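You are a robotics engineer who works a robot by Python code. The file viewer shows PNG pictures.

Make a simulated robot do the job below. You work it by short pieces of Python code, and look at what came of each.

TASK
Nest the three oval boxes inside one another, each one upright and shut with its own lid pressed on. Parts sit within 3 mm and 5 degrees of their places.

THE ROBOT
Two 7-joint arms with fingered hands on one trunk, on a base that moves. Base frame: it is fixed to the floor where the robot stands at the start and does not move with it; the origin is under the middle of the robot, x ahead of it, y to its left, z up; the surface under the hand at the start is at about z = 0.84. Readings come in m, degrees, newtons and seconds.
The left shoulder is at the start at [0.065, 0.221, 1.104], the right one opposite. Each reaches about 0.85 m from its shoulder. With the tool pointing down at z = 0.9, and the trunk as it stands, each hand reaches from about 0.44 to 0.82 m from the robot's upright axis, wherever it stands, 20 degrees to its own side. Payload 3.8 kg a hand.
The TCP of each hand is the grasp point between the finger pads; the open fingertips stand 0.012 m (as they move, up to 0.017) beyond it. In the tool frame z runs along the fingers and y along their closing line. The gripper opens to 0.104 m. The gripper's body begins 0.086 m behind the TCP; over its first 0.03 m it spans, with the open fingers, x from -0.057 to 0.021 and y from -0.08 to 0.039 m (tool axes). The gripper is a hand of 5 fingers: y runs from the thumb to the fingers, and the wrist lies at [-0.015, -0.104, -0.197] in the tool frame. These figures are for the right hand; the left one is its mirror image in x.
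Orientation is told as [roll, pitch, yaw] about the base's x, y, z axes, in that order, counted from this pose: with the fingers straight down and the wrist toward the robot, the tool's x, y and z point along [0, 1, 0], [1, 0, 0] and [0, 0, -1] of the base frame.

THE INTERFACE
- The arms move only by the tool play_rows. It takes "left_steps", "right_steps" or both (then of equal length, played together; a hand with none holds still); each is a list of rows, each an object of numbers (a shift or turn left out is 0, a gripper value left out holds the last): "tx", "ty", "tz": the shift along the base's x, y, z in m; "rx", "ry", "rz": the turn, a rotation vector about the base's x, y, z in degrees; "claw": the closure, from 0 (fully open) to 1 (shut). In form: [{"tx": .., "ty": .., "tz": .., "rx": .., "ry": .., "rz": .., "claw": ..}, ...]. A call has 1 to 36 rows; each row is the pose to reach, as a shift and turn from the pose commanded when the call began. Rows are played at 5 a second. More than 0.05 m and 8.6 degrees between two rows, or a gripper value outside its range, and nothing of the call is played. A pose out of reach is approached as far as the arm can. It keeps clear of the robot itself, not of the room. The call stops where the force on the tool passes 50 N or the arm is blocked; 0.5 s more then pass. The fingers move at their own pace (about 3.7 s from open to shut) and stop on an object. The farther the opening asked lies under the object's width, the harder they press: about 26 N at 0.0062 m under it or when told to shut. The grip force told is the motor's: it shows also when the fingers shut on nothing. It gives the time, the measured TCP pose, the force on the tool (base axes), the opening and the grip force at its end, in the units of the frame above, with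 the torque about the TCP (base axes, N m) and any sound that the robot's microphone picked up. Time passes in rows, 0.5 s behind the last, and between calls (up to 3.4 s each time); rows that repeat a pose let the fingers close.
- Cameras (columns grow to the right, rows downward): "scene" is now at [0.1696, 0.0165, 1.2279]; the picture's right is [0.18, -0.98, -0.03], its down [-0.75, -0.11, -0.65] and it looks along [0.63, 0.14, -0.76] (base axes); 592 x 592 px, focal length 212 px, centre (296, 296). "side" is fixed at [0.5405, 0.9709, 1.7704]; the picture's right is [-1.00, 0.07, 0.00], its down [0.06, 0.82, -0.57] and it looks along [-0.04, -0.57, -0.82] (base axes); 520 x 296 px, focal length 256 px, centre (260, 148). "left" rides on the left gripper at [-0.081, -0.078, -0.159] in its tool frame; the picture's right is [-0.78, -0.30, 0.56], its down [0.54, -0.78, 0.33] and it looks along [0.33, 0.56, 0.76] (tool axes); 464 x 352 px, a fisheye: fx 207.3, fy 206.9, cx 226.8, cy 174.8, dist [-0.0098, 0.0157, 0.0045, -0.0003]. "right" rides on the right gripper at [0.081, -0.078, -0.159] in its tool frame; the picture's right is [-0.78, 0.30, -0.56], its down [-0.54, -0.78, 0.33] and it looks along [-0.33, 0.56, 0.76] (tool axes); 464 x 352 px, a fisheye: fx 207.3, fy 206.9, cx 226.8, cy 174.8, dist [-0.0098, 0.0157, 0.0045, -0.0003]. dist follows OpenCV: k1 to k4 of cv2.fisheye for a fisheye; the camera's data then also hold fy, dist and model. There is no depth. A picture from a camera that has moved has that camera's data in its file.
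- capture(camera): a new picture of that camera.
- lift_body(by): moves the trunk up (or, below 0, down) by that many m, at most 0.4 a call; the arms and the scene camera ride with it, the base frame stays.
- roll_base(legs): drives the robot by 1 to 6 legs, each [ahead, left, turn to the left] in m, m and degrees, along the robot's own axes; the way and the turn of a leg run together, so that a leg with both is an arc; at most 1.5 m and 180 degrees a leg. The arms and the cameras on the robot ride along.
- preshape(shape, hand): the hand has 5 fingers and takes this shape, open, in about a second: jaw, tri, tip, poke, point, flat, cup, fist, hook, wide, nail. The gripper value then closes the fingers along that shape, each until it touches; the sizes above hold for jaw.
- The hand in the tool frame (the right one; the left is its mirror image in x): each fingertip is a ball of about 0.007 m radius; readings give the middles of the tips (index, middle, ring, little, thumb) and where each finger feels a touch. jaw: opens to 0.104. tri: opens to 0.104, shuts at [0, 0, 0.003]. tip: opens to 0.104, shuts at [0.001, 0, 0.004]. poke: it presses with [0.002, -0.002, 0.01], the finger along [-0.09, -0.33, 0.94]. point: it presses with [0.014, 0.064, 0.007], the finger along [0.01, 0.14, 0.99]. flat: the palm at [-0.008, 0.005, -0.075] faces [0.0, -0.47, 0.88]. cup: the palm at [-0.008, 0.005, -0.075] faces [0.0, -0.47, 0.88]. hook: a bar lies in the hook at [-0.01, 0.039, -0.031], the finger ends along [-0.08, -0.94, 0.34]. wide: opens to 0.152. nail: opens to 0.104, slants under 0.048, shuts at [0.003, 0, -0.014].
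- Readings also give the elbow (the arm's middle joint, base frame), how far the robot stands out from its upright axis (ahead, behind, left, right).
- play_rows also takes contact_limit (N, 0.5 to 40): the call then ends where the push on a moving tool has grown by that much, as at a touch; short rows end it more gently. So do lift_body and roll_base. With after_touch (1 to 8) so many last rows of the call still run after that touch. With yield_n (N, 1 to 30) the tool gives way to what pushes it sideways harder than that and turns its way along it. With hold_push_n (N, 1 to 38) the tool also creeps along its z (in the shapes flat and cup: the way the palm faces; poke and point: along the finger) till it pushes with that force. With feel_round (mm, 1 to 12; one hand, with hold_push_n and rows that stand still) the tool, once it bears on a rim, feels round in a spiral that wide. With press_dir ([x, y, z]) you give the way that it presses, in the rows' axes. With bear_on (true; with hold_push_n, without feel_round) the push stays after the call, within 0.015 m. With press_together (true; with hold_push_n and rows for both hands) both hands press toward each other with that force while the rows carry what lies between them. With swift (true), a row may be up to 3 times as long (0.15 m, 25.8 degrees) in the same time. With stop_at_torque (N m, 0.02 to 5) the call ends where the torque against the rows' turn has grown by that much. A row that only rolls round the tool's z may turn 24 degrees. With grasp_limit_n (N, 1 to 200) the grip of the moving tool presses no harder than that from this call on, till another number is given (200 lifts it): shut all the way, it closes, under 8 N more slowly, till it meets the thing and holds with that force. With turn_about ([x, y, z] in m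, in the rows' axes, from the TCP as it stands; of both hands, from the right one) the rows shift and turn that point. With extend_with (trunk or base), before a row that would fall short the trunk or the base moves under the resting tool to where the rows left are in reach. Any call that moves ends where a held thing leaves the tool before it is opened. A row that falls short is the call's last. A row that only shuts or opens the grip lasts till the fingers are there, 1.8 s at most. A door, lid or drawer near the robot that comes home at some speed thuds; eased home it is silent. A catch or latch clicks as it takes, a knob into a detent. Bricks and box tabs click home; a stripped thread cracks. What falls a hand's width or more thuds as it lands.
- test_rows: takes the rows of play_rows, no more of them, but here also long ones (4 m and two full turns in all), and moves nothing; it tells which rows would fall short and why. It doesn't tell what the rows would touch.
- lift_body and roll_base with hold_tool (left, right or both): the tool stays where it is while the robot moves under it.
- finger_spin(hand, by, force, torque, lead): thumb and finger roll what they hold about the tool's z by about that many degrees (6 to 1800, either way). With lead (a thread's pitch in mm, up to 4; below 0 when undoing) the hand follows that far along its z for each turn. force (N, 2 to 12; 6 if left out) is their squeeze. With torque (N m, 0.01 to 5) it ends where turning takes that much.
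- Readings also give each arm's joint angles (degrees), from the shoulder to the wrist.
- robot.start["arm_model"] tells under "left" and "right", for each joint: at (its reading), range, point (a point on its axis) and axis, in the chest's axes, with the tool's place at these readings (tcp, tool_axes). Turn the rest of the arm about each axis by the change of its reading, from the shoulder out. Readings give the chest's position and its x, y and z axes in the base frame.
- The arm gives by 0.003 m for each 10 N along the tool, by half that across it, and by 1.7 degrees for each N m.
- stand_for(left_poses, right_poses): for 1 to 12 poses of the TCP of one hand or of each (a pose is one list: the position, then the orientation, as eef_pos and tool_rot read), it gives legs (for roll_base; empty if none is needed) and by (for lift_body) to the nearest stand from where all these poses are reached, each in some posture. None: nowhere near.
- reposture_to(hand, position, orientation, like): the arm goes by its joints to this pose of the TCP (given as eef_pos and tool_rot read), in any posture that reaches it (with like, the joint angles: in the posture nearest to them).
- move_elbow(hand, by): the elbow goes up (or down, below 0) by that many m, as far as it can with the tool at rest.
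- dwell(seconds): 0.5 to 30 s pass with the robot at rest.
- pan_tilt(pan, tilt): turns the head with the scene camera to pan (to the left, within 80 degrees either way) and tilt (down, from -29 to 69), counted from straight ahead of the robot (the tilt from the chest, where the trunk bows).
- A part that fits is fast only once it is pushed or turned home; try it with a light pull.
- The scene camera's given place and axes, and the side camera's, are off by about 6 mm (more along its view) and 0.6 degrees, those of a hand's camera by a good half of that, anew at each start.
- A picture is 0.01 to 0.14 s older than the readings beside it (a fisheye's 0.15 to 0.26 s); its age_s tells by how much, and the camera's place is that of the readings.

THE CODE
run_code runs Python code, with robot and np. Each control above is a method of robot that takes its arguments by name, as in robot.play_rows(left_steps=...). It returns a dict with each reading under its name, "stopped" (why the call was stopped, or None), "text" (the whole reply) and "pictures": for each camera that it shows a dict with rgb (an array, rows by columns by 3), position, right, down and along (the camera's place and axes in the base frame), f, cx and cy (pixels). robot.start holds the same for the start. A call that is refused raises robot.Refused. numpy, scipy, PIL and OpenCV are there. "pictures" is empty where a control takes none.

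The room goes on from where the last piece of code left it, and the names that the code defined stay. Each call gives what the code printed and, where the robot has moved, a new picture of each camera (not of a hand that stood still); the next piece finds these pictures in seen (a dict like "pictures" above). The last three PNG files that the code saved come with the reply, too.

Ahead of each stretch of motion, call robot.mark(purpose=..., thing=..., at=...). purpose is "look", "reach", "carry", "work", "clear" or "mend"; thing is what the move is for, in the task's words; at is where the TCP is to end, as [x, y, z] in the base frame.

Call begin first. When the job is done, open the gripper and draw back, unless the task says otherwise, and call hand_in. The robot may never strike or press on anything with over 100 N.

Request:
begin()

```text
The code runs in /workdir/runs/start0.
t: 0.0
left_eef_pos: [0.3575, 0.4776, 1.099]
left_tool_rot: [-0.1, 0.0, 0.0]
left_ft_force: [-0.3, 0.1, -0.4]
left_wrist_torque: [0.0, -0.04, -0.02]
left_grip_width: 0.1036
left_grasp_force: 0.0
left_shape: jaw
left_fingertips: [[-0.0058, 0.058, 0.0031], [0.0111, 0.0582, 0.0044], [0.0284, 0.0601, 0.0001], [0.043, 0.0561, -0.0191], [0.0001, -0.0595, 0.0024]]
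left_joint angles: [12.3, 67.4, 55.3, 115.5, 80.0, -113.0, 6.9]
left_elbow: [0.0829, 0.5016, 1.0135]
right_eef_pos: [0.4989, -0.0044, 1.1779]
right_tool_rot: [-0.1, 0.1, 0.0]
right_ft_force: [0.5, 0.2, 0.3]
right_wrist_torque: [-0.02, -0.04, 0.0]
right_grip_width: 0.1038
right_grasp_force: 0.0
right_shape: jaw
right_fingertips: [[0.0057, 0.0587, 0.0031], [-0.0104, 0.0593, 0.0045], [-0.0281, 0.058, 0.0001], [-0.0426, 0.0571, -0.0182], [0.0002, -0.0596, 0.0018]]
right_joint angles: [116.7, 18.3, -61.2, 92.3, -110.7, 111.3, -115.1]
right_elbow: [0.3352, -0.2887, 1.1961]
trunk travel left (down, up): [-0.186, 0.271]
robot x, y, heading: [0.004, 0.0002, -0.0]
stands out: [0.575, 0.316, 0.561, 0.361]
chest position: [0.0257, -0.0003, 1.1109]
chest axes: [[0.9816, 0.0, -0.1911], [0.0, 1.0, -0.0001], [0.1911, 0.0001, 0.9816]]
head pan, tilt: [10.4, 38.8]
at 0 s; pictures: scene, right, left, side
```

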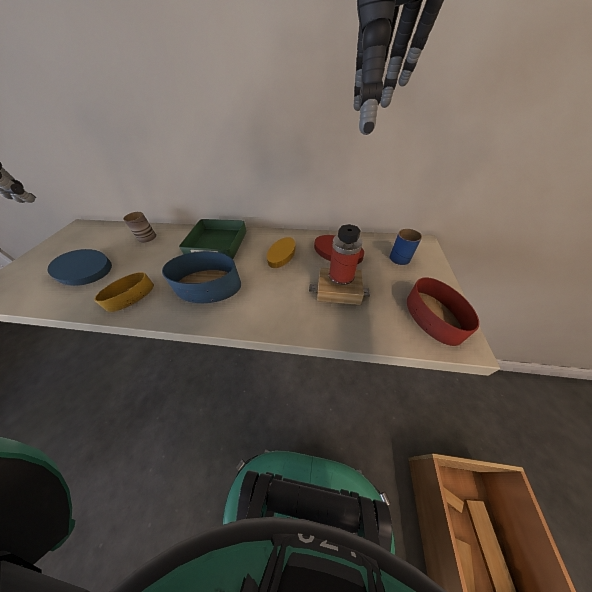

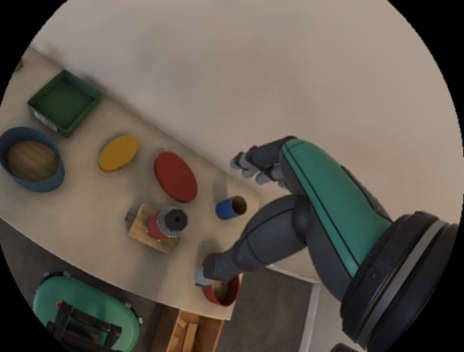

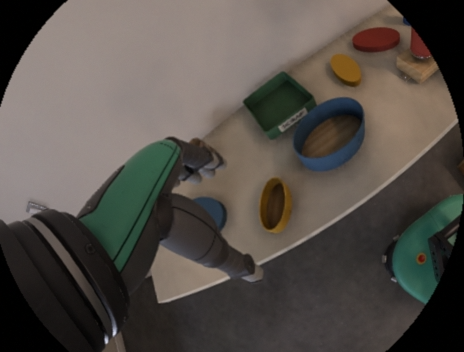

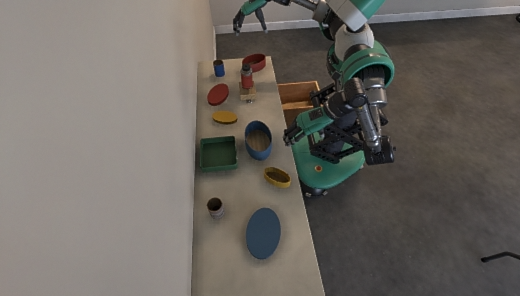

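```python
from PIL import Image
import cv2
S=robot.start
print(S.keys())
P=S['pictures']
for k,p in P.items():
    print(k,{a:(b if a!='rgb' else b.shape) for a,b in p.items()})
def save(p,name,box=None,sc=4):
    im=Image.fromarray(np.asarray(p['rgb']).astype(np.uint8))
    if box: im=im.crop(box)
    im=im.resize((int(im.width*sc),int(im.height*sc)),Image.BICUBIC); im.save(name)
save(P['scene'],'a.png',(30,190,300,340),5)
save(P['scene'],'b.png',(250,200,520,380),5)
save(P['side'],'c.png',(180,40,330,280),5)
print(S['arm_model'])
```

```text
dict_keys(['stopped', 'text', 't', 'left_eef_pos', 'left_tool_rot', 'left_ft_force', 'left_wrist_torque', 'left_grip_width', 'left_grasp_force', 'left_shape', 'left_fingertips', 'left_joint angles', 'left_elbow', 'right_eef_pos', 'right_tool_rot', 'right_ft_force', 'right_wrist_torque', 'right_grip_width', 'right_grasp_force', 'right_shape', 'right_fingertips', 'right_joint angles', 'right_elbow', 'trunk travel left (down, up)', 'robot x, y, heading', 'stands out', 'chest position', 'chest axes', 'head pan, tilt', 'pictures', 'arm_model'])
scene {'position': array([0.1696, 0.0165, 1.2279]), 'right': array([ 0.1771, -0.9836, -0.0344]), 'down': array([-0.7538, -0.1131, -0.6473]), 'along': array([ 0.6328,  0.1405, -0.7614]), 'f': 211.6, 'cx': 296.0, 'cy': 296.0, 'age_s': 0.027, 'rgb': (592, 592, 3)}
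right {'position': array([0.4212, 0.0776, 1.3388]), 'right': array([ 0.2967, -0.7757,  0.557 ]), 'down': array([-0.777 , -0.5353, -0.3314]), 'along': array([ 0.5552, -0.3344, -0.7615]), 'f': 207.3, 'cx': 226.8, 'cy': 174.8, 'fy': 206.9, 'dist': array([-0.0098,  0.0157,  0.0045, -0.0003]), 'model': 'fisheye', 'age_s': 0.213, 'rgb': (352, 464, 3)}
left {'position': array([0.2796, 0.397 , 1.2587]), 'right': array([-0.2955, -0.7766, -0.5563]), 'down': array([-0.7771,  0.5341, -0.3329]), 'along': array([ 0.5557,  0.334 , -0.7614]), 'f': 207.3, 'cx': 226.8, 'cy': 174.8, 'fy': 206.9, 'dist': array([-0.0098,  0.0157,  0.0045, -0.0003]), 'model': 'fisheye', 'age_s': 0.21, 'rgb': (352, 464, 3)}
side {'position': array([0.5405, 0.9709, 1.7704]), 'right': array([-0.9973,  0.0737,  0.    ]), 'down': array([ 0.0606,  0.8204, -0.5686]), 'along': array([-0.0419, -0.567 , -0.8226]), 'f': 256.2, 'cx': 260.0, 'cy': 148.0, 'age_s': 0.027, 'rgb': (296, 520, 3)}
{'left': {'at': [12.28, 67.35, 55.34, 115.47, 80.05, -113.02, 6.93], 'range': [[-66.0, 170.0], [-23.0, 147.0], [-147.0, 147.0], [2.0, 144.0], [-164.0, 164.0], [-115.0, 115.0], [-172.0, 172.0]], 'point': [[0.0397, 0.1519, 0.0002], [0.0397, 0.221, 0.0002], [0.0469, 0.3018, -0.0327], [0.0753, 0.4998, -0.0841], [0.1161, 0.5169, 0.0156], [0.1876, 0.4921, 0.2254], [0.2284, 0.4921, 0.1886]], 'axis': [[0.0, -1.0, -0.0001], [0.9771, 0.0, 0.213], [-0.082, -0.9229, 0.3761], [0.9155, -0.2189, -0.3376], [-0.3204, 0.1111, -0.9407], [-0.0815, -0.9927, -0.0894], [-0.7433, 0.0008, 0.669]], 'slides': [False, False, False, False, False, False, False], 'tcp': [0.3277, 0.4769, 0.0518], 'tool_axes': [[0.0007, 1.0, -0.0003], [0.9816, -0.0007, 0.191], [0.191, -0.0004, -0.9816]]}, 'right': {'at': [116.73, 18.26, -61.16, 92.26, -110.74, 111.3, -115.12], 'range':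 [[-66.0, 170.0], [-23.0, 147.0], [-147.0, 147.0], [2.0, 144.0], [-164.0, 164.0], [-115.0, 115.0], [-172.0, 172.0]], 'point': [[0.0397, -0.1522, 0.0002], [0.0397, -0.2212, 0.0002], [0.114, -0.2487, 0.0376], [0.2882, -0.2882, 0.1414], [0.3127, -0.2079, 0.211], [0.3115, -0.0198, 0.3308], [0.3524, -0.0198, 0.294]], 'axis': [[0.0, -1.0, -0.0001], [0.45, 0.0001, -0.893], [0.8481, -0.3134, 0.4273], [-0.5291, -0.4582, 0.7142], [-0.0054, 0.8435, 0.5371], [-0.6061, 0.4245, -0.6726], [0.743, 0.0004, -0.6693]], 'slides': [False, False, False, False, False, False, False], 'tcp': [0.4516, -0.0047, 0.1571], 'tool_axes': [[-0.0003, 1.0, 0.0003], [0.9817, 0.0002, 0.1906], [0.1906, 0.0003, -0.9817]]}}
at 0 s; pictures: a.png, b.png, c.png
```

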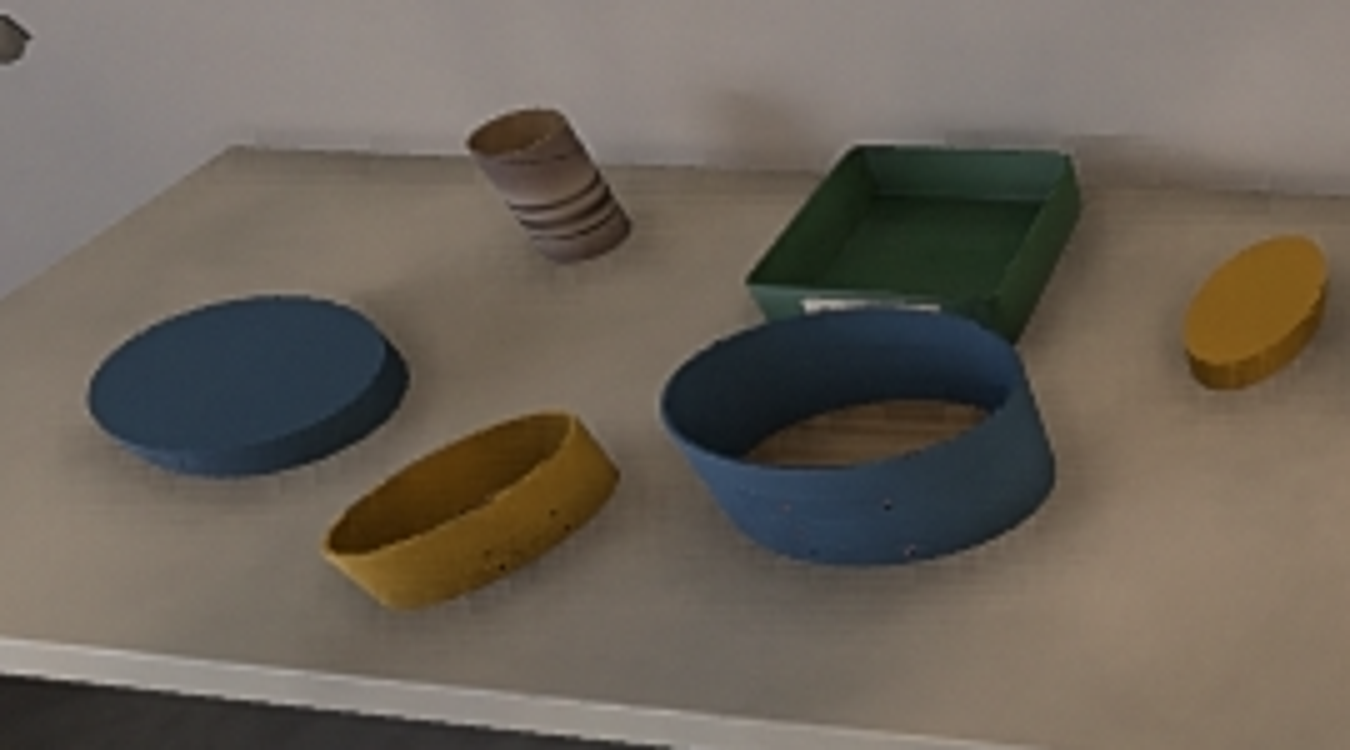

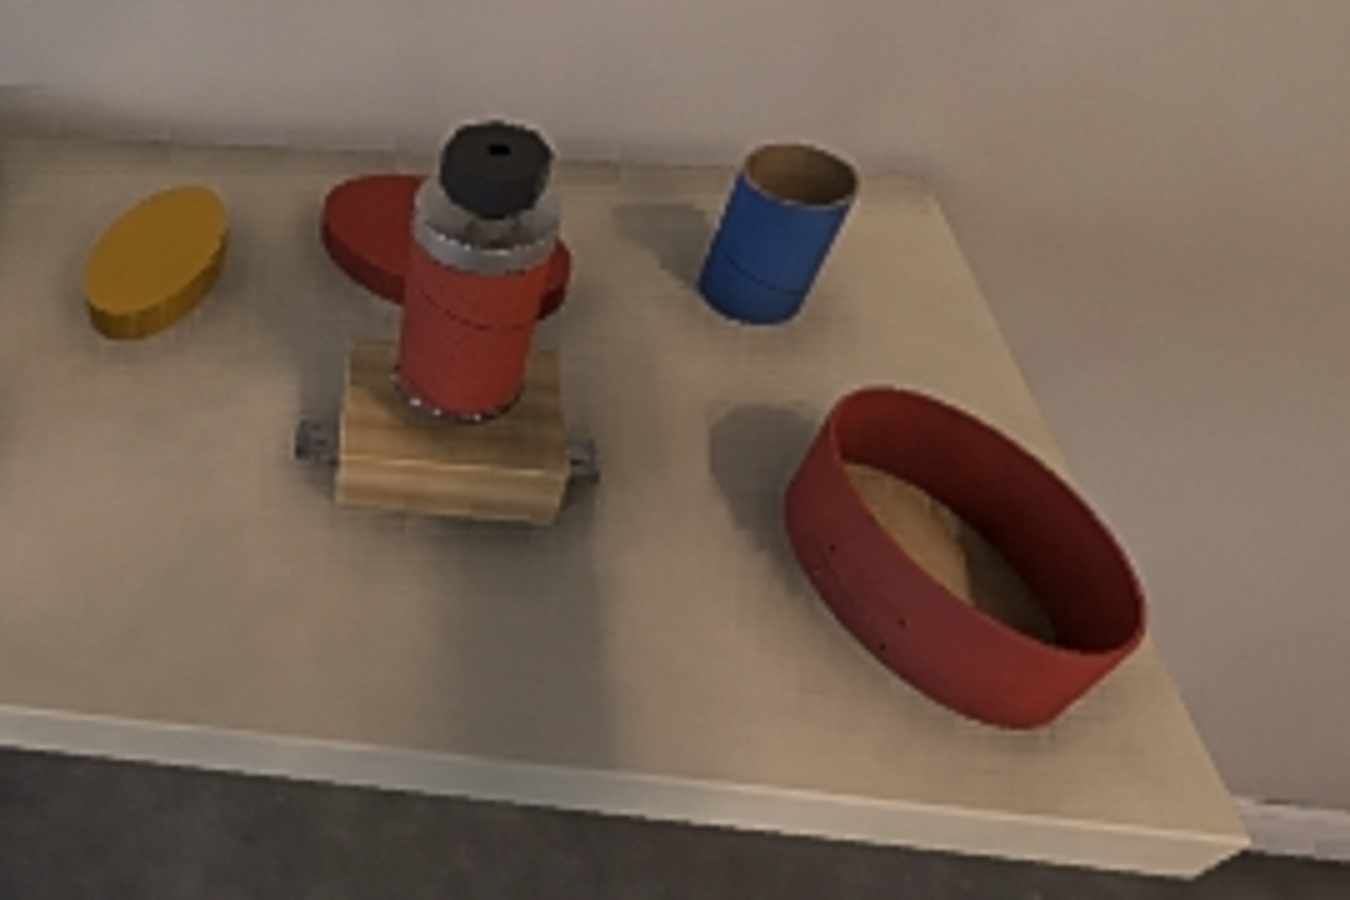

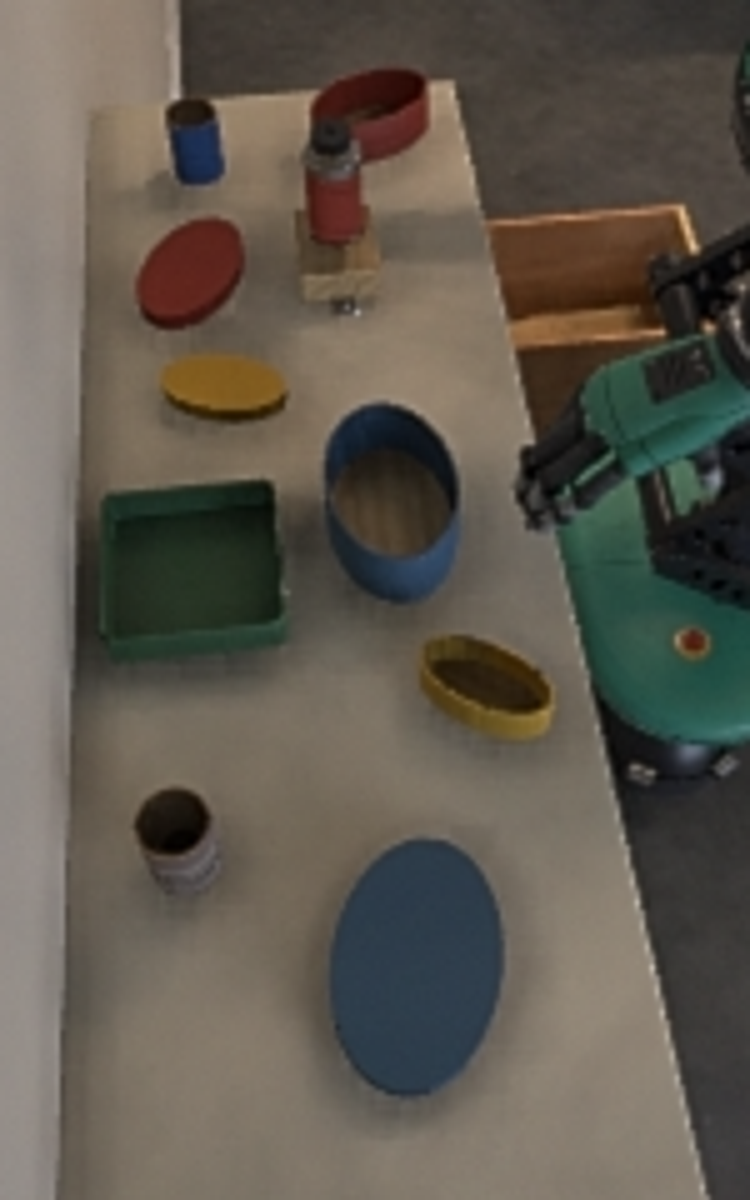

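```python
def camR(p): return np.array([p['right'],p['down'],p['along']],float)
def proj(p,X):
    X=np.atleast_2d(np.asarray(X,float)); c=(X-p['position'])@camR(p).T
    if p.get('model')=='fisheye':
        r=np.hypot(c[:,0],c[:,1]); th=np.arctan2(r,c[:,2]); k=p['dist']
        td=th*(1+k[0]*th**2+k[1]*th**4+k[2]*th**6+k[3]*th**8); s=td/np.maximum(r,1e-12)
        return np.c_[p['cx']+p['f']*c[:,0]*s,p['cy']+p['fy']*c[:,1]*s]
    return np.c_[p['cx']+p['f']*c[:,0]/c[:,2],p['cy']+p['f']*c[:,1]/c[:,2]]
def ray(p,uv):
    uv=np.atleast_2d(np.asarray(uv,float))
    x=(uv[:,0]-p['cx'])/p['f']; y=(uv[:,1]-p['cy'])/p.get('fy',p['f'])
    if p.get('model')=='fisheye':
        td=np.hypot(x,y); th=td.copy(); k=p['dist']
        for _ in range(20): th=td/(1+k[0]*th**2+k[1]*th**4+k[2]*th**6+k[3]*th**8)
        s=np.sin(th)/np.maximum(td,1e-12); d=np.c_[x*s,y*s,np.cos(th)]
    else: d=np.c_[x,y,np.ones_like(x)]
    d=d@camR(p); return d/np.linalg.norm(d,axis=1)[:,None]
def bp(p,uv,z):
    d=ray(p,uv); t=(z-p['position'][2])/d[:,2]; return p['position']+d*t[:,None]
def tri(obs):
    A=np.zeros((3,3));b=np.zeros(3)
    for p,uv in obs:
        d=ray(p,uv)[0]; M=np.eye(3)-np.outer(d,d); A+=M; b+=M@p['position']
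    X=np.linalg.solve(A,b); return X,[np.round(proj(p,X)[0]-uv,1) for p,uv in obs]
np.set_printoptions(precision=4,suppress=True,linewidth=160)
P0=P
save(P['left'],'a.png',(170,10,464,270),4)
save(P['right'],'b.png',(0,50,280,330),4)
sc=P['scene'];sd=P['side']
print('table corner front right',tri([(sc,(250+1248/5,200+840/5)),(sd,(180+455/5,40+82/5))]))
print('back right',tri([(sc,(250+928/5,200+180/5)),(sd,(180+92/5,40+110/5))]))
print('ylid',tri([(sc,(250+156/5,200+250/5)),(sd,(180+224/5,40+380/5))]))
print('blid',tri([(sc,(30+238/5,190+373/5)),(sd,(180+417/5,40+962/5))]))
print('bbox',tri([(sc,(30+842/5,190+388/5)),(sd,(180+391/5,40+481/5))]))
print('ybox',tri([(sc,(30+451/5,190+485/5)),(sd,(180+487/5,40+675/5))]))
print('rbox',tri([(sc,(250+988/5,200+520/5)),(sd,(180+371/5,40+97/5))]))
print('can top',tri([(sc,(250+498/5,200+150/5)),(sd,(180+331/5,40+130/5))]))
print(bp(sc,[(0,315),(499,368),(77,219),(436,236)],0.84))
```

```text
table corner front right (array([ 0.38  , -0.3081,  0.8425]), [array([ 1.8, -1.2]), array([0.3, 0.5])])
back right (array([ 0.802 , -0.2972,  0.836 ]), [array([ 0.7, -0.6]), array([0.1, 0.4])])
ylid (array([0.6429, 0.1537, 0.8604]), [array([ 1.2, -1.5]), array([0.8, 0.9])])
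blid (array([0.5046, 0.7054, 0.8573]), [array([ 1.6, -1. ]), array([1.2, 0.5])])
bbox (array([0.4959, 0.3156, 0.9037]), [array([ 1.4, -1.5]), array([0.9, 0.6])])
ybox (array([0.4315, 0.4925, 0.8781]), [array([ 2. , -1.5]), array([1.2, 0.5])])
rbox (array([ 0.4823, -0.2276,  0.8858]), [array([ 1.7, -1.3]), array([0.3, 0.7])])
can top (array([ 0.5298, -0.0147,  1.0079]), [array([ 1.6, -1.9]), array([0.4, 0.9])])
[[ 0.3292  0.7739  0.84  ]
 [ 0.3784 -0.3052  0.84  ]
 [ 0.7423  0.9657  0.84  ]
 [ 0.792  -0.2923  0.84  ]]
at 0 s; pictures: a.png, b.png
```

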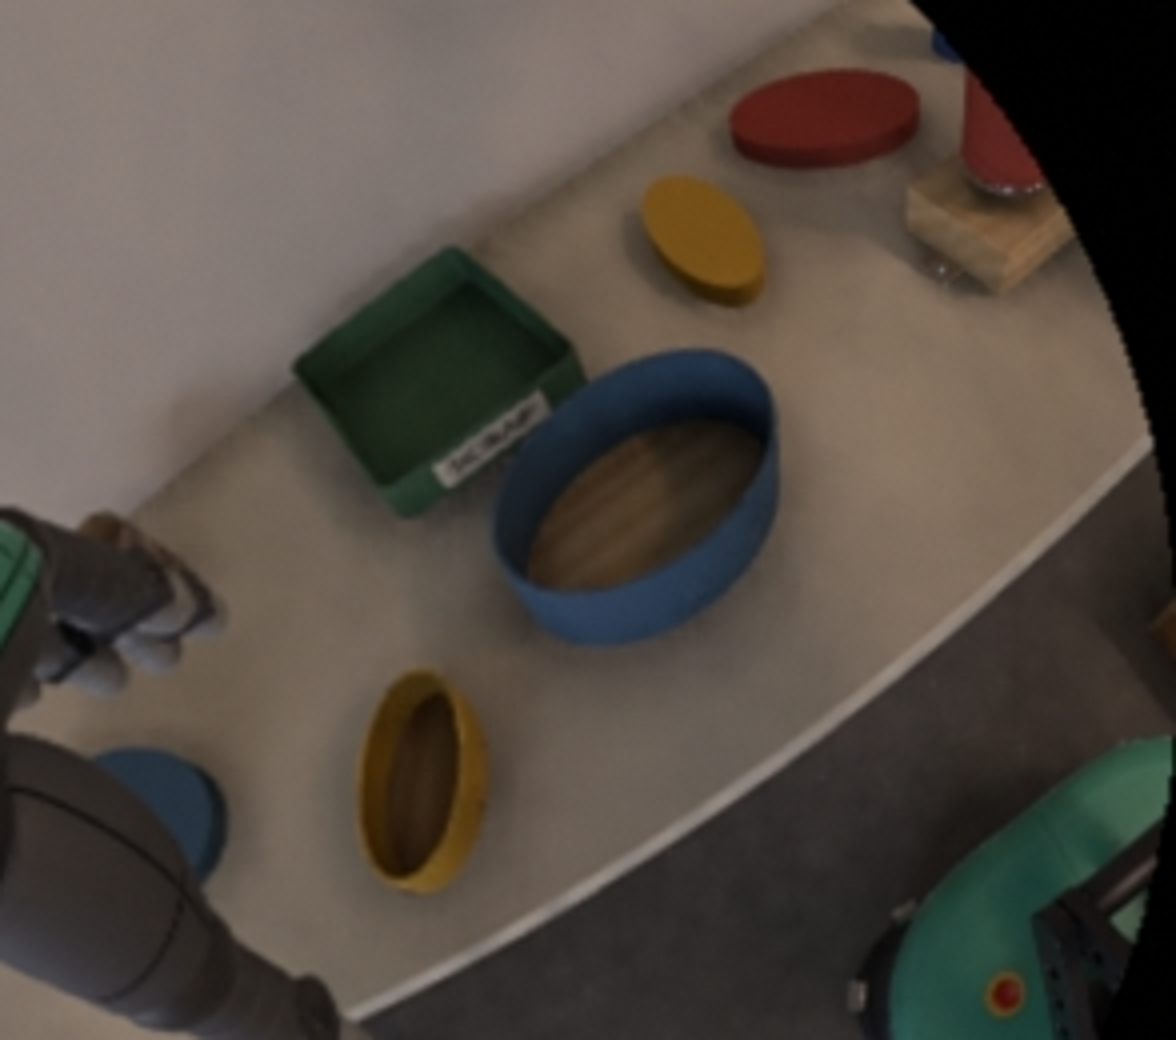

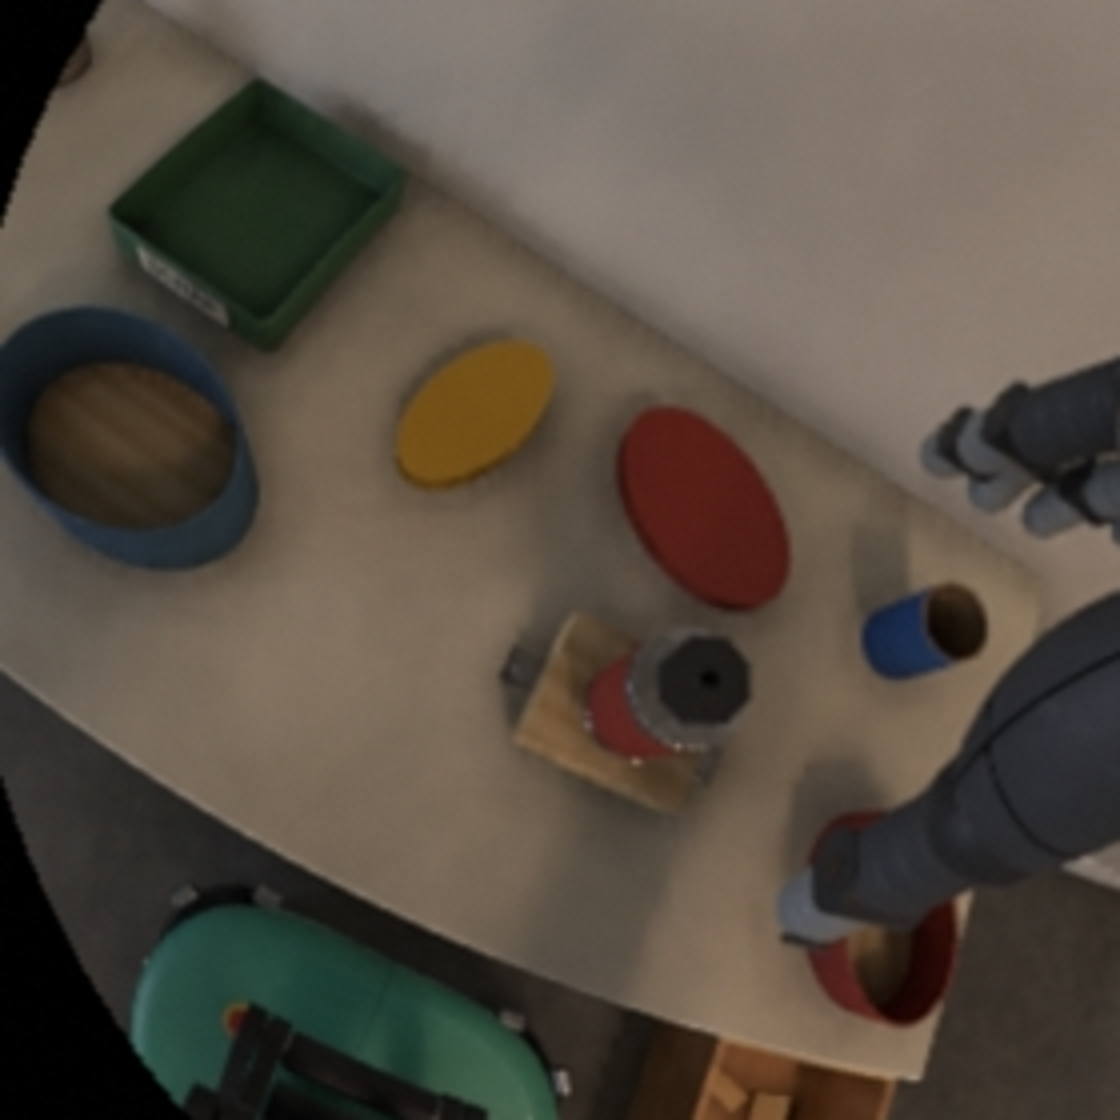

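```python
from scipy.spatial.transform import Rotation as Ro
from scipy.optimize import least_squares
from scipy.ndimage import map_coordinates, gaussian_filter1d
from PIL import ImageDraw
def cap(c,n=4):
    ps=[robot.capture(camera=c)['pictures'][c] for _ in range(n)]
    p=dict(ps[-1]); p['rgb']=np.mean([q['rgb'].astype(float) for q in ps],0); p['cam']=c; return p
V0={c:cap(c) for c in ['scene','side','left','right']}
def ell(o,z,t):
    x,y,th,a,b=o[:5]; c,s=np.cos(np.radians(th)),np.sin(np.radians(th))
    u,v=a*np.cos(t),b*np.sin(t)
    return np.c_[x+c*u-s*v,y+s*u+c*v,np.full(len(t),z)]
def fit_pts(p,uv,z):
    X=bp(p,uv,z); (cx,cy),(w,h),an=cv2.fitEllipse((X[:,:2]*1000).astype(np.float32))
    return np.array([cx/1000,cy/1000,(an+90+90)%180-90,h/2000,w/2000])
A=lambda l:[(30+u/5,190+v/5) for u,v in l]
B=lambda l:[(250+u/5,200+v/5) for u,v in l]
C=lambda l:[(180+u/5,40+v/5) for u,v in l]
print('bbox',fit_pts(sc,A([(661,405),(700,353),(780,320),(900,308),(980,322),(1020,360),(990,418),(900,460),(800,473),(700,455)]),0.903))
print('ybox',fit_pts(sc,A([(324,545),(370,488),(460,432),(550,412),(579,424),(545,470),(450,525),(360,558)]),0.878))
print('blid',fit_pts(sc,A([(89,395),(130,340),(200,307),(290,295),(360,314),(387,350),(340,408),(250,442),(170,447),(110,430)]),0.858))
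print('ylid',fit_pts(sc,B([(85,280),(110,228),(160,192),(200,185),(227,215),(205,268),(160,304),(115,314)]),0.858))
print('rbox',fit_pts(sc,B([(832,420),(875,387),(960,405),(1060,470),(1125,550),(1146,615),(1100,657),(1020,637),(930,580),(855,490)]),0.888))
print('rlid',fit_pts(sd,C([(138,290),(160,245),(200,220),(230,220),(244,245),(222,290),(180,316),(150,315)]),0.858))
save(V0['scene'],'a.png',(30,190,300,340),5)
```

```text
bbox [  0.4944   0.3185 -81.7537   0.0842   0.0574]
ybox [  0.4308   0.4946 -31.1689   0.0556   0.032 ]
blid [ 0.5046  0.709  77.8978  0.0885  0.0601]
ylid [  0.643    0.1561 -12.7753   0.062    0.0335]
rbox [ 0.4829 -0.2201 24.1452  0.0705  0.044 ]
rlid [ 0.6802 -0.0109 63.2141  0.0768  0.0453]
at 0 s; pictures: a.png
```

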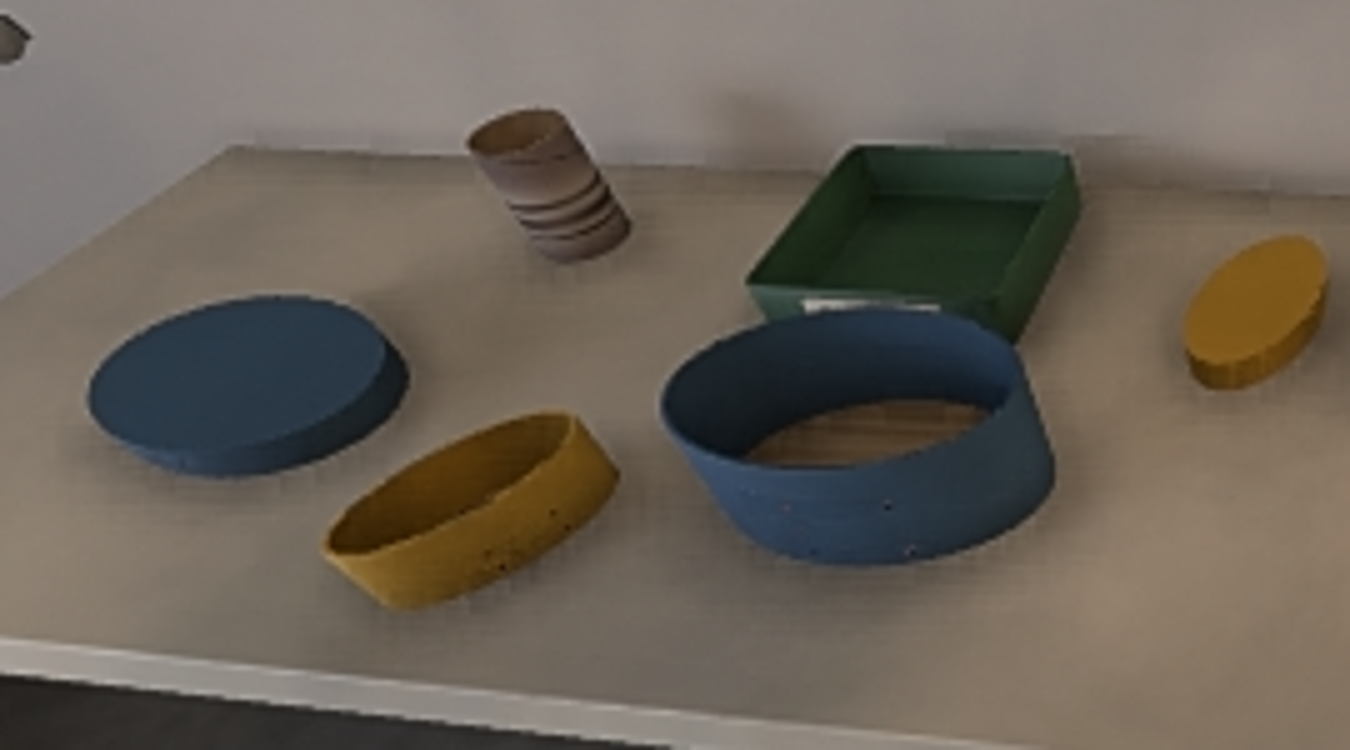

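```python
CAL={c:np.zeros(6) for c in ['scene','side','left','right']}
def cor(p,cal=None):
    k=(cal or CAL)[p['cam']]; R=camR(p); q=dict(p)
    q['position']=p['position']+k[:3]@R
    R2=Ro.from_rotvec(k[3:]).as_matrix()@R
    q['right'],q['down'],q['along']=R2; return q
def objR(o):
    R=Ro.from_euler('z',o[2],degrees=True).as_matrix()
    if len(o)>7: R=Ro.from_rotvec(np.radians([o[7],o[8],0])).as_matrix()@R
    return R
def ellp(o,zrel,t,da=0):
    return np.c_[(o[3]+da)*np.cos(t),(o[4]+da)*np.sin(t),np.full(len(t),zrel)]@objR(o).T+[o[0],o[1],o[5]]
def rho(p,uv,o,lo=None,hi=None):
    R=objR(o); d=ray(p,uv)@R; c=(p['position']-[o[0],o[1],o[5]])@R
    lo=0 if lo is None else lo; hi=o[6] if hi is None else hi
    a=(c[:2]+d[:,:2]*((lo-c[2])/d[:,2])[:,None])/o[3:5]; b=(c[:2]+d[:,:2]*((hi-c[2])/d[:,2])[:,None])/o[3:5]
    e=b-a; t=np.clip(-(a*e).sum(1)/np.maximum((e*e).sum(1),1e-15),0,1)
    return np.linalg.norm(a+e*t[:,None],axis=1)
def sdist(p,uv,o,lo=None,hi=None):
    n=len(uv); r=rho(p,np.r_[uv,uv+[.1,0],uv+[0,.1]],o,lo,hi)
    g=np.hypot(r[n:2*n]-r[:n],r[2*n:]-r[:n])*10
    return (r[:n]-1)/g
def sil(p,o,step=1.5):
    t=np.linspace(0,2*np.pi,200,endpoint=False)
    U=np.r_[proj(p,ellp(o,0,t)),proj(p,ellp(o,o[6],t))]
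    h=cv2.convexHull(U.astype(np.float32))[:,0].astype(float); h=np.r_[h,h[:1]]
    s=np.r_[0,np.cumsum(np.linalg.norm(np.diff(h,axis=0),axis=1))]
    ss=np.linspace(0,s[-1],int(s[-1]/step),endpoint=False); q=np.c_[np.interp(ss,s,h[:,0]),np.interp(ss,s,h[:,1])]
    tg=np.roll(q,-1,0)-np.roll(q,1,0); n=np.c_[tg[:,1],-tg[:,0]]; n/=np.linalg.norm(n,axis=1)[:,None]
    if ((q-q.mean(0))*n).sum()<0: n=-n
    return q,n
def samp(p,U):
    im=np.asarray(p['rgb'],float)
    return np.stack([map_coordinates(im[...,k],[U[...,1]-.5,U[...,0]-.5],order=3,mode='nearest') for k in range(3)],-1)
def iscol(c,col):
    R,G,Bc=c[...,0],c[...,1],c[...,2]; s=R+G+Bc+1e-6
    if col=='b': return ((Bc-R)/s>0.12)&(Bc>G*1.08)
    if col=='r': return ((R-G)/s>0.22)&((G-Bc)/s<0.1)
    if col=='y': return ((G-Bc)/s>0.17)&(R>G*1.15)
    if col=='t': return ((R-G)/s<0.09)&((R-G)/s>0.008)&((G-Bc)/s<0.11)&((G-Bc)/s>-0.005)&(s>150)
def edges(p,o,col,w=4,anybg=False):
    pc=cor(p); q,n=sil(pc,o); s=np.arange(-w-3,w+3.01,.125)
    U=q[:,None]+n[:,None]*s[None,:,None]; c=samp(p,U); out=[]; H,W=p['rgb'].shape[:2]
    for i in range(len(q)):
        if U[i].min()<2 or U[i,:,0].max()>W-2 or U[i,:,1].max()>H-2: continue
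        m=iscol(c[i],col); k=np.where(m[:-1]&~m[1:])[0]; k=k[np.abs(s[k])<=w]
        if not len(k): continue
        k=k[np.argmin(np.abs(s[k]))]
        ci=c[i,max(k-14,0)]; co=c[i,min(k+18,len(s)-1)]
        if not iscol(ci,col): continue
        if not anybg and not iscol(co,'t'): continue
        dv=co-ci
        if np.linalg.norm(dv)<20: continue
        f=(c[i]-ci)@dv/(dv@dv); j=np.where((f[:-1]<.5)&(f[1:]>=.5))[0]; j=j[np.abs(j-k)<12]
        if not len(j): continue
        j=j[np.argmin(np.abs(j-k))]
        # recentre once
        ci=c[i,max(j-14,0)]; co=c[i,min(j+14,len(s)-1)]; dv=co-ci; f=(c[i]-ci)@dv/(dv@dv); jj=np.where((f[:-1]<.5)&(f[1:]>=.5))[0]
        if not len(jj): continue
        j=jj[np.argmin(np.abs(jj-j))]
        out.append(q[i]+n[i]*(s[j]+.125*(.5-f[j])/(f[j+1]-f[j])))
    return np.array(out).reshape(-1,2)
def show(p,name,objs=(),pts=(),box=None,sc=4,gam=0.8,X=()):
    im=Image.fromarray((255*(np.clip(np.asarray(p['rgb'],float),0,255)/255)**gam).astype(np.uint8))
    box=box or (0,0,im.width,im.height); im=im.crop(box); im=im.resize((int(im.width*sc),int(im.height*sc)),Image.BICUBIC); d=ImageDraw.Draw(im)
    T=lambda U:[tuple(x) for x in (np.asarray(U)-box[:2])*sc]; t=np.linspace(0,2*np.pi,100); pc=cor(p)
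    for o in objs:
        d.line(T(proj(pc,ellp(o,o[6],t))),fill=(0,255,0)); d.line(T(proj(pc,ellp(o,0,t))),fill=(0,255,255))
    for E in pts:
        for u,v in T(E): d.ellipse([u-1,v-1,u+1,v+1],fill=(255,0,255))
    if len(X):
        for u,v in T(proj(pc,X)): d.ellipse([u-3,v-3,u+3,v+3],outline=(255,255,0))
    im.save(name)
O={'bbox':[.4944,.3175,-82,.0842,.0574,.84,.063],'ybox':[.431,.4936,-31,.0556,.032,.84,.038],'blid':[.5046,.707,78,.0885,.06,.84,.018],
'ylid':[.643,.155,-12.8,.06,.0335,.84,.018],'rbox':[.4829,-.223,24,.0705,.044,.84,.048],'rlid':[.680,-.011,63,.075,.046,.84,.018]}
O={k:np.array(v,float) for k,v in O.items()}
names=list(O); cams=list(CAL)
SIG={'scene':[.004,.004,.007,.007,.007,.007],'side':[.004,.004,.007,.007,.007,.007],'left':[.0022,.0022,.004,.004,.004,.004],'right':[.0022,.0022,.004,.004,.004,.004]}
ZT=0.84
for it in range(3):
    obs=[(V0[c],k,edges(V0[c],O[k],k[0],5 if it==0 else 2)) for c in cams for k in names]
    obs=[o for o in obs if len(o[2])>10]
    def unp(x):
        cal={c:x[6*i:6*i+6] for i,c in enumerate(cams)}; z=x[24]; bias=dict(zip(cams,x[25:29]))
        oo={k:np.r_[x[29+6*i:34+6*i],z,x[34+6*i]] for i,k in enumerate(names)}; return cal,z,bias,oo
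    def res(x):
        cal,z,bias,oo=unp(x)
        r=[(sdist(cor(p,cal),E,oo[k])-bias[p['cam']])/0.4 for p,k,E in obs]
        r+=[cal[c]/SIG[c] for c in cams]+[[(z-.84)/.005],x[25:29]/.15]
        return np.concatenate(r)
    x0=np.concatenate([CAL[c] for c in cams]+[[ZT],np.zeros(4)]+[np.r_[O[k][:5],O[k][6]] for k in names])
    r=least_squares(res,x0,loss='soft_l1',x_scale='jac'); CAL,ZT,bias,O=unp(r.x)
for c in cams: print(c,CAL[c][:3],np.degrees(CAL[c][3:]),bias[c])
for k in names: print(k,O[k])
for p,k,E in obs: print(p['cam'],k,len(E),np.std(sdist(cor(p),E,O[k])).round(2),end='; ')
show(V0['scene'],'a.png',O.values(),[E for p,k,E in obs if p['cam']=='scene'],(30,200,500,360),3.5)
show(V0['left'],'b.png',O.values(),[E for p,k,E in obs if p['cam']=='left'],(170,10,464,270),4)
```

```text
scene [ 0.0006 -0.0001 -0.0017] [ 0.0036 -0.1202 -0.2201] 0.03306333271155177
side [-0.0012 -0.0026  0.0008] [ 0.2043 -0.405  -0.0188] -0.09685949392218565
left [ 0.0001  0.0022 -0.0028] [0.0118 0.139  0.1277] -0.06340797531451041
right [-0.0001 -0.0012  0.0068] [ 0.5218 -0.0474  0.1675] -0.07340855591755321
bbox [  0.4931   0.3146 -83.4186   0.0845   0.0567   0.8405   0.0661]
ybox [  0.4313   0.4925 -30.6891   0.0555   0.0287   0.8405   0.0382]
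blid [ 0.5039  0.7032 76.7572  0.0889  0.0604  0.8405  0.0208]
ylid [  0.6397   0.1536 -13.6344   0.0598   0.033    0.8405   0.0209]
rbox [ 0.4766 -0.2184 25.3114  0.071   0.0433  0.8405  0.0505]
rlid [ 0.6726 -0.0048 63.9203  0.0745  0.0466  0.8405  0.0201]
scene bbox 56 0.47; scene ybox 95 0.41; scene blid 74 0.41; scene ylid 62 0.27; scene rbox 140 0.12; scene rlid 44 0.14; side bbox 47 0.14; side ybox 48 0.43; side blid 83 0.13; side ylid 42 0.39; side rbox 36 0.18; side rlid 45 0.11; left bbox 95 0.3; left ybox 92 0.47; left blid 13 0.11; left ylid 66 0.37; left rlid 80 0.08; right bbox 11 0.34; right ylid 78 0.26; right rbox 43 0.18; right rlid 98 0.09;
at 0 s; pictures: a.png, b.png
```

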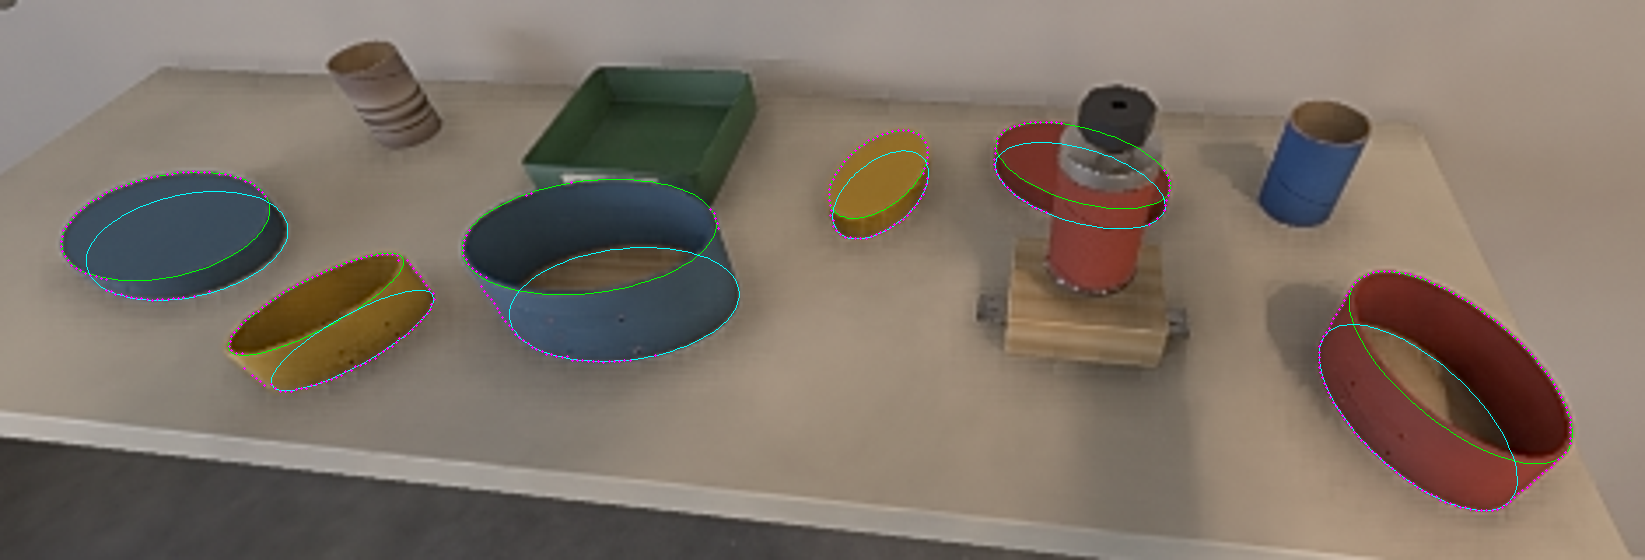

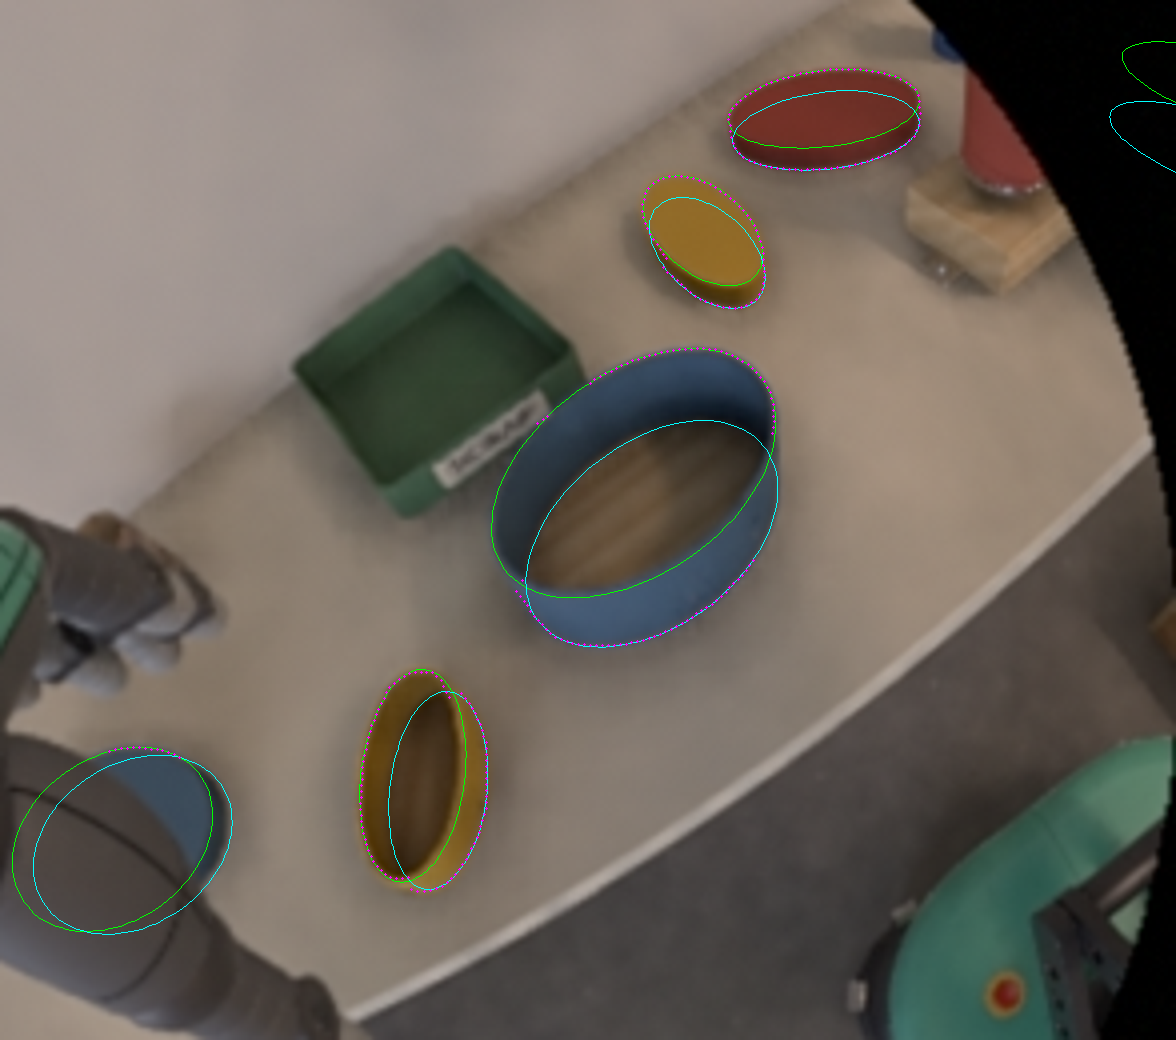

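```python
def Rtool(rpy): return Ro.from_euler('xyz',rpy,degrees=True).as_matrix()@np.array([[0,1,0],[1,0,0],[0,0,-1.]]).T
L=np.array(S['left_eef_pos']);Rr=np.array(S['right_eef_pos'])
show(V0['side'],'a.png',box=(220,0,420,200),sc=6,X=[V0['left']['position'],V0['right']['position'],L,Rr,L+Rtool([0,0,0])@[.015,-.104,-.197]])
c=lambda k:cor(V0[k])
print('can top',tri([(c('scene'),(250+498/5,200+150/5)),(c('side'),(180+331/5,40+130/5)),(c('right'),(709/4,50+679/4))]))
print(bp(c('right'),[(660/4,50+680/4),(750/4,50+680/4)],1.008))
print(bp(c('scene'),B([(442,160),(553,160)]),1.005),bp(c('scene'),B([(414,215),(560,220)]),0.97))
print('block',bp(c('scene'),B([(340,458),(570,472),(555,350),(352,342)]),0.875))
print('cup',tri([(c('scene'),B([(800,175)])[0]),(c('side'),C([(193,112)])[0]),(c('right'),(955/4,50+622/4))]))
print('cup2',tri([(c('scene'),A([(517,130)])[0]),(c('side'),C([(173,820)])[0])]))
print('tray',tri([(c('scene'),A([(749,282)])[0]),(c('right'),(110/4,50+212/4))]),tri([(c('scene'),A([(1070,153)])[0]),(c('right'),(404/4,50+175/4))]))
import matplotlib; matplotlib.use('Agg'); import matplotlib.pyplot as plt
fig,ax=plt.subplots(3,2,figsize=(14,9))
for p,k,E in obs:
    m=E-sil(cor(p),O[k])[0].mean(0); a=ax.flat[names.index(k)]; a.plot(np.degrees(np.arctan2(m[:,1],m[:,0])),sdist(cor(p),E,O[k]),'.',label=p['cam']); a.set_title(k); a.legend()
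fig.savefig('b.png')
```

```text
can top (array([ 0.5245, -0.0142,  1.0086]), [array([ 0.1, -0.6]), array([-0.1,  0.2]), array([0.1, 0.6])])
[[ 0.5147  0.0051  1.008 ]
 [ 0.5343 -0.0305  1.008 ]]
[[ 0.5194  0.0056  1.005 ]
 [ 0.5242 -0.0345  1.005 ]] [[ 0.5335  0.0134  0.97  ]
 [ 0.5373 -0.0442  0.97  ]]
block [[ 0.4829  0.0338  0.875 ]
 [ 0.489  -0.066   0.875 ]
 [ 0.5669 -0.0612  0.875 ]
 [ 0.5594  0.0361  0.875 ]]
cup (array([ 0.6653, -0.1733,  0.917 ]), [array([-0.2, -0.1]), array([-0.1,  0. ]), array([0.1, 0.3])])
cup2 (array([0.6684, 0.6109, 0.9179]), [array([ 0. , -0.1]), array([0., 0.])])
tray (array([0.5924, 0.4317, 0.8791]), [array([0.5, 0.1]), array([-0.4, -0.2])]) (array([0.7319, 0.29  , 0.887 ]), [array([ 0.2, -0. ]), array([-0.2, -0.1])])
Traceback (most recent call last):
  File "code5", line 13, in <module>
    import matplotlib; matplotlib.use('Agg'); import matplotlib.pyplot as plt
    ^^^^^^^^^^^^^^^^^
ModuleNotFoundError: No module named 'matplotlib'
at 0 s; pictures: a.png
```

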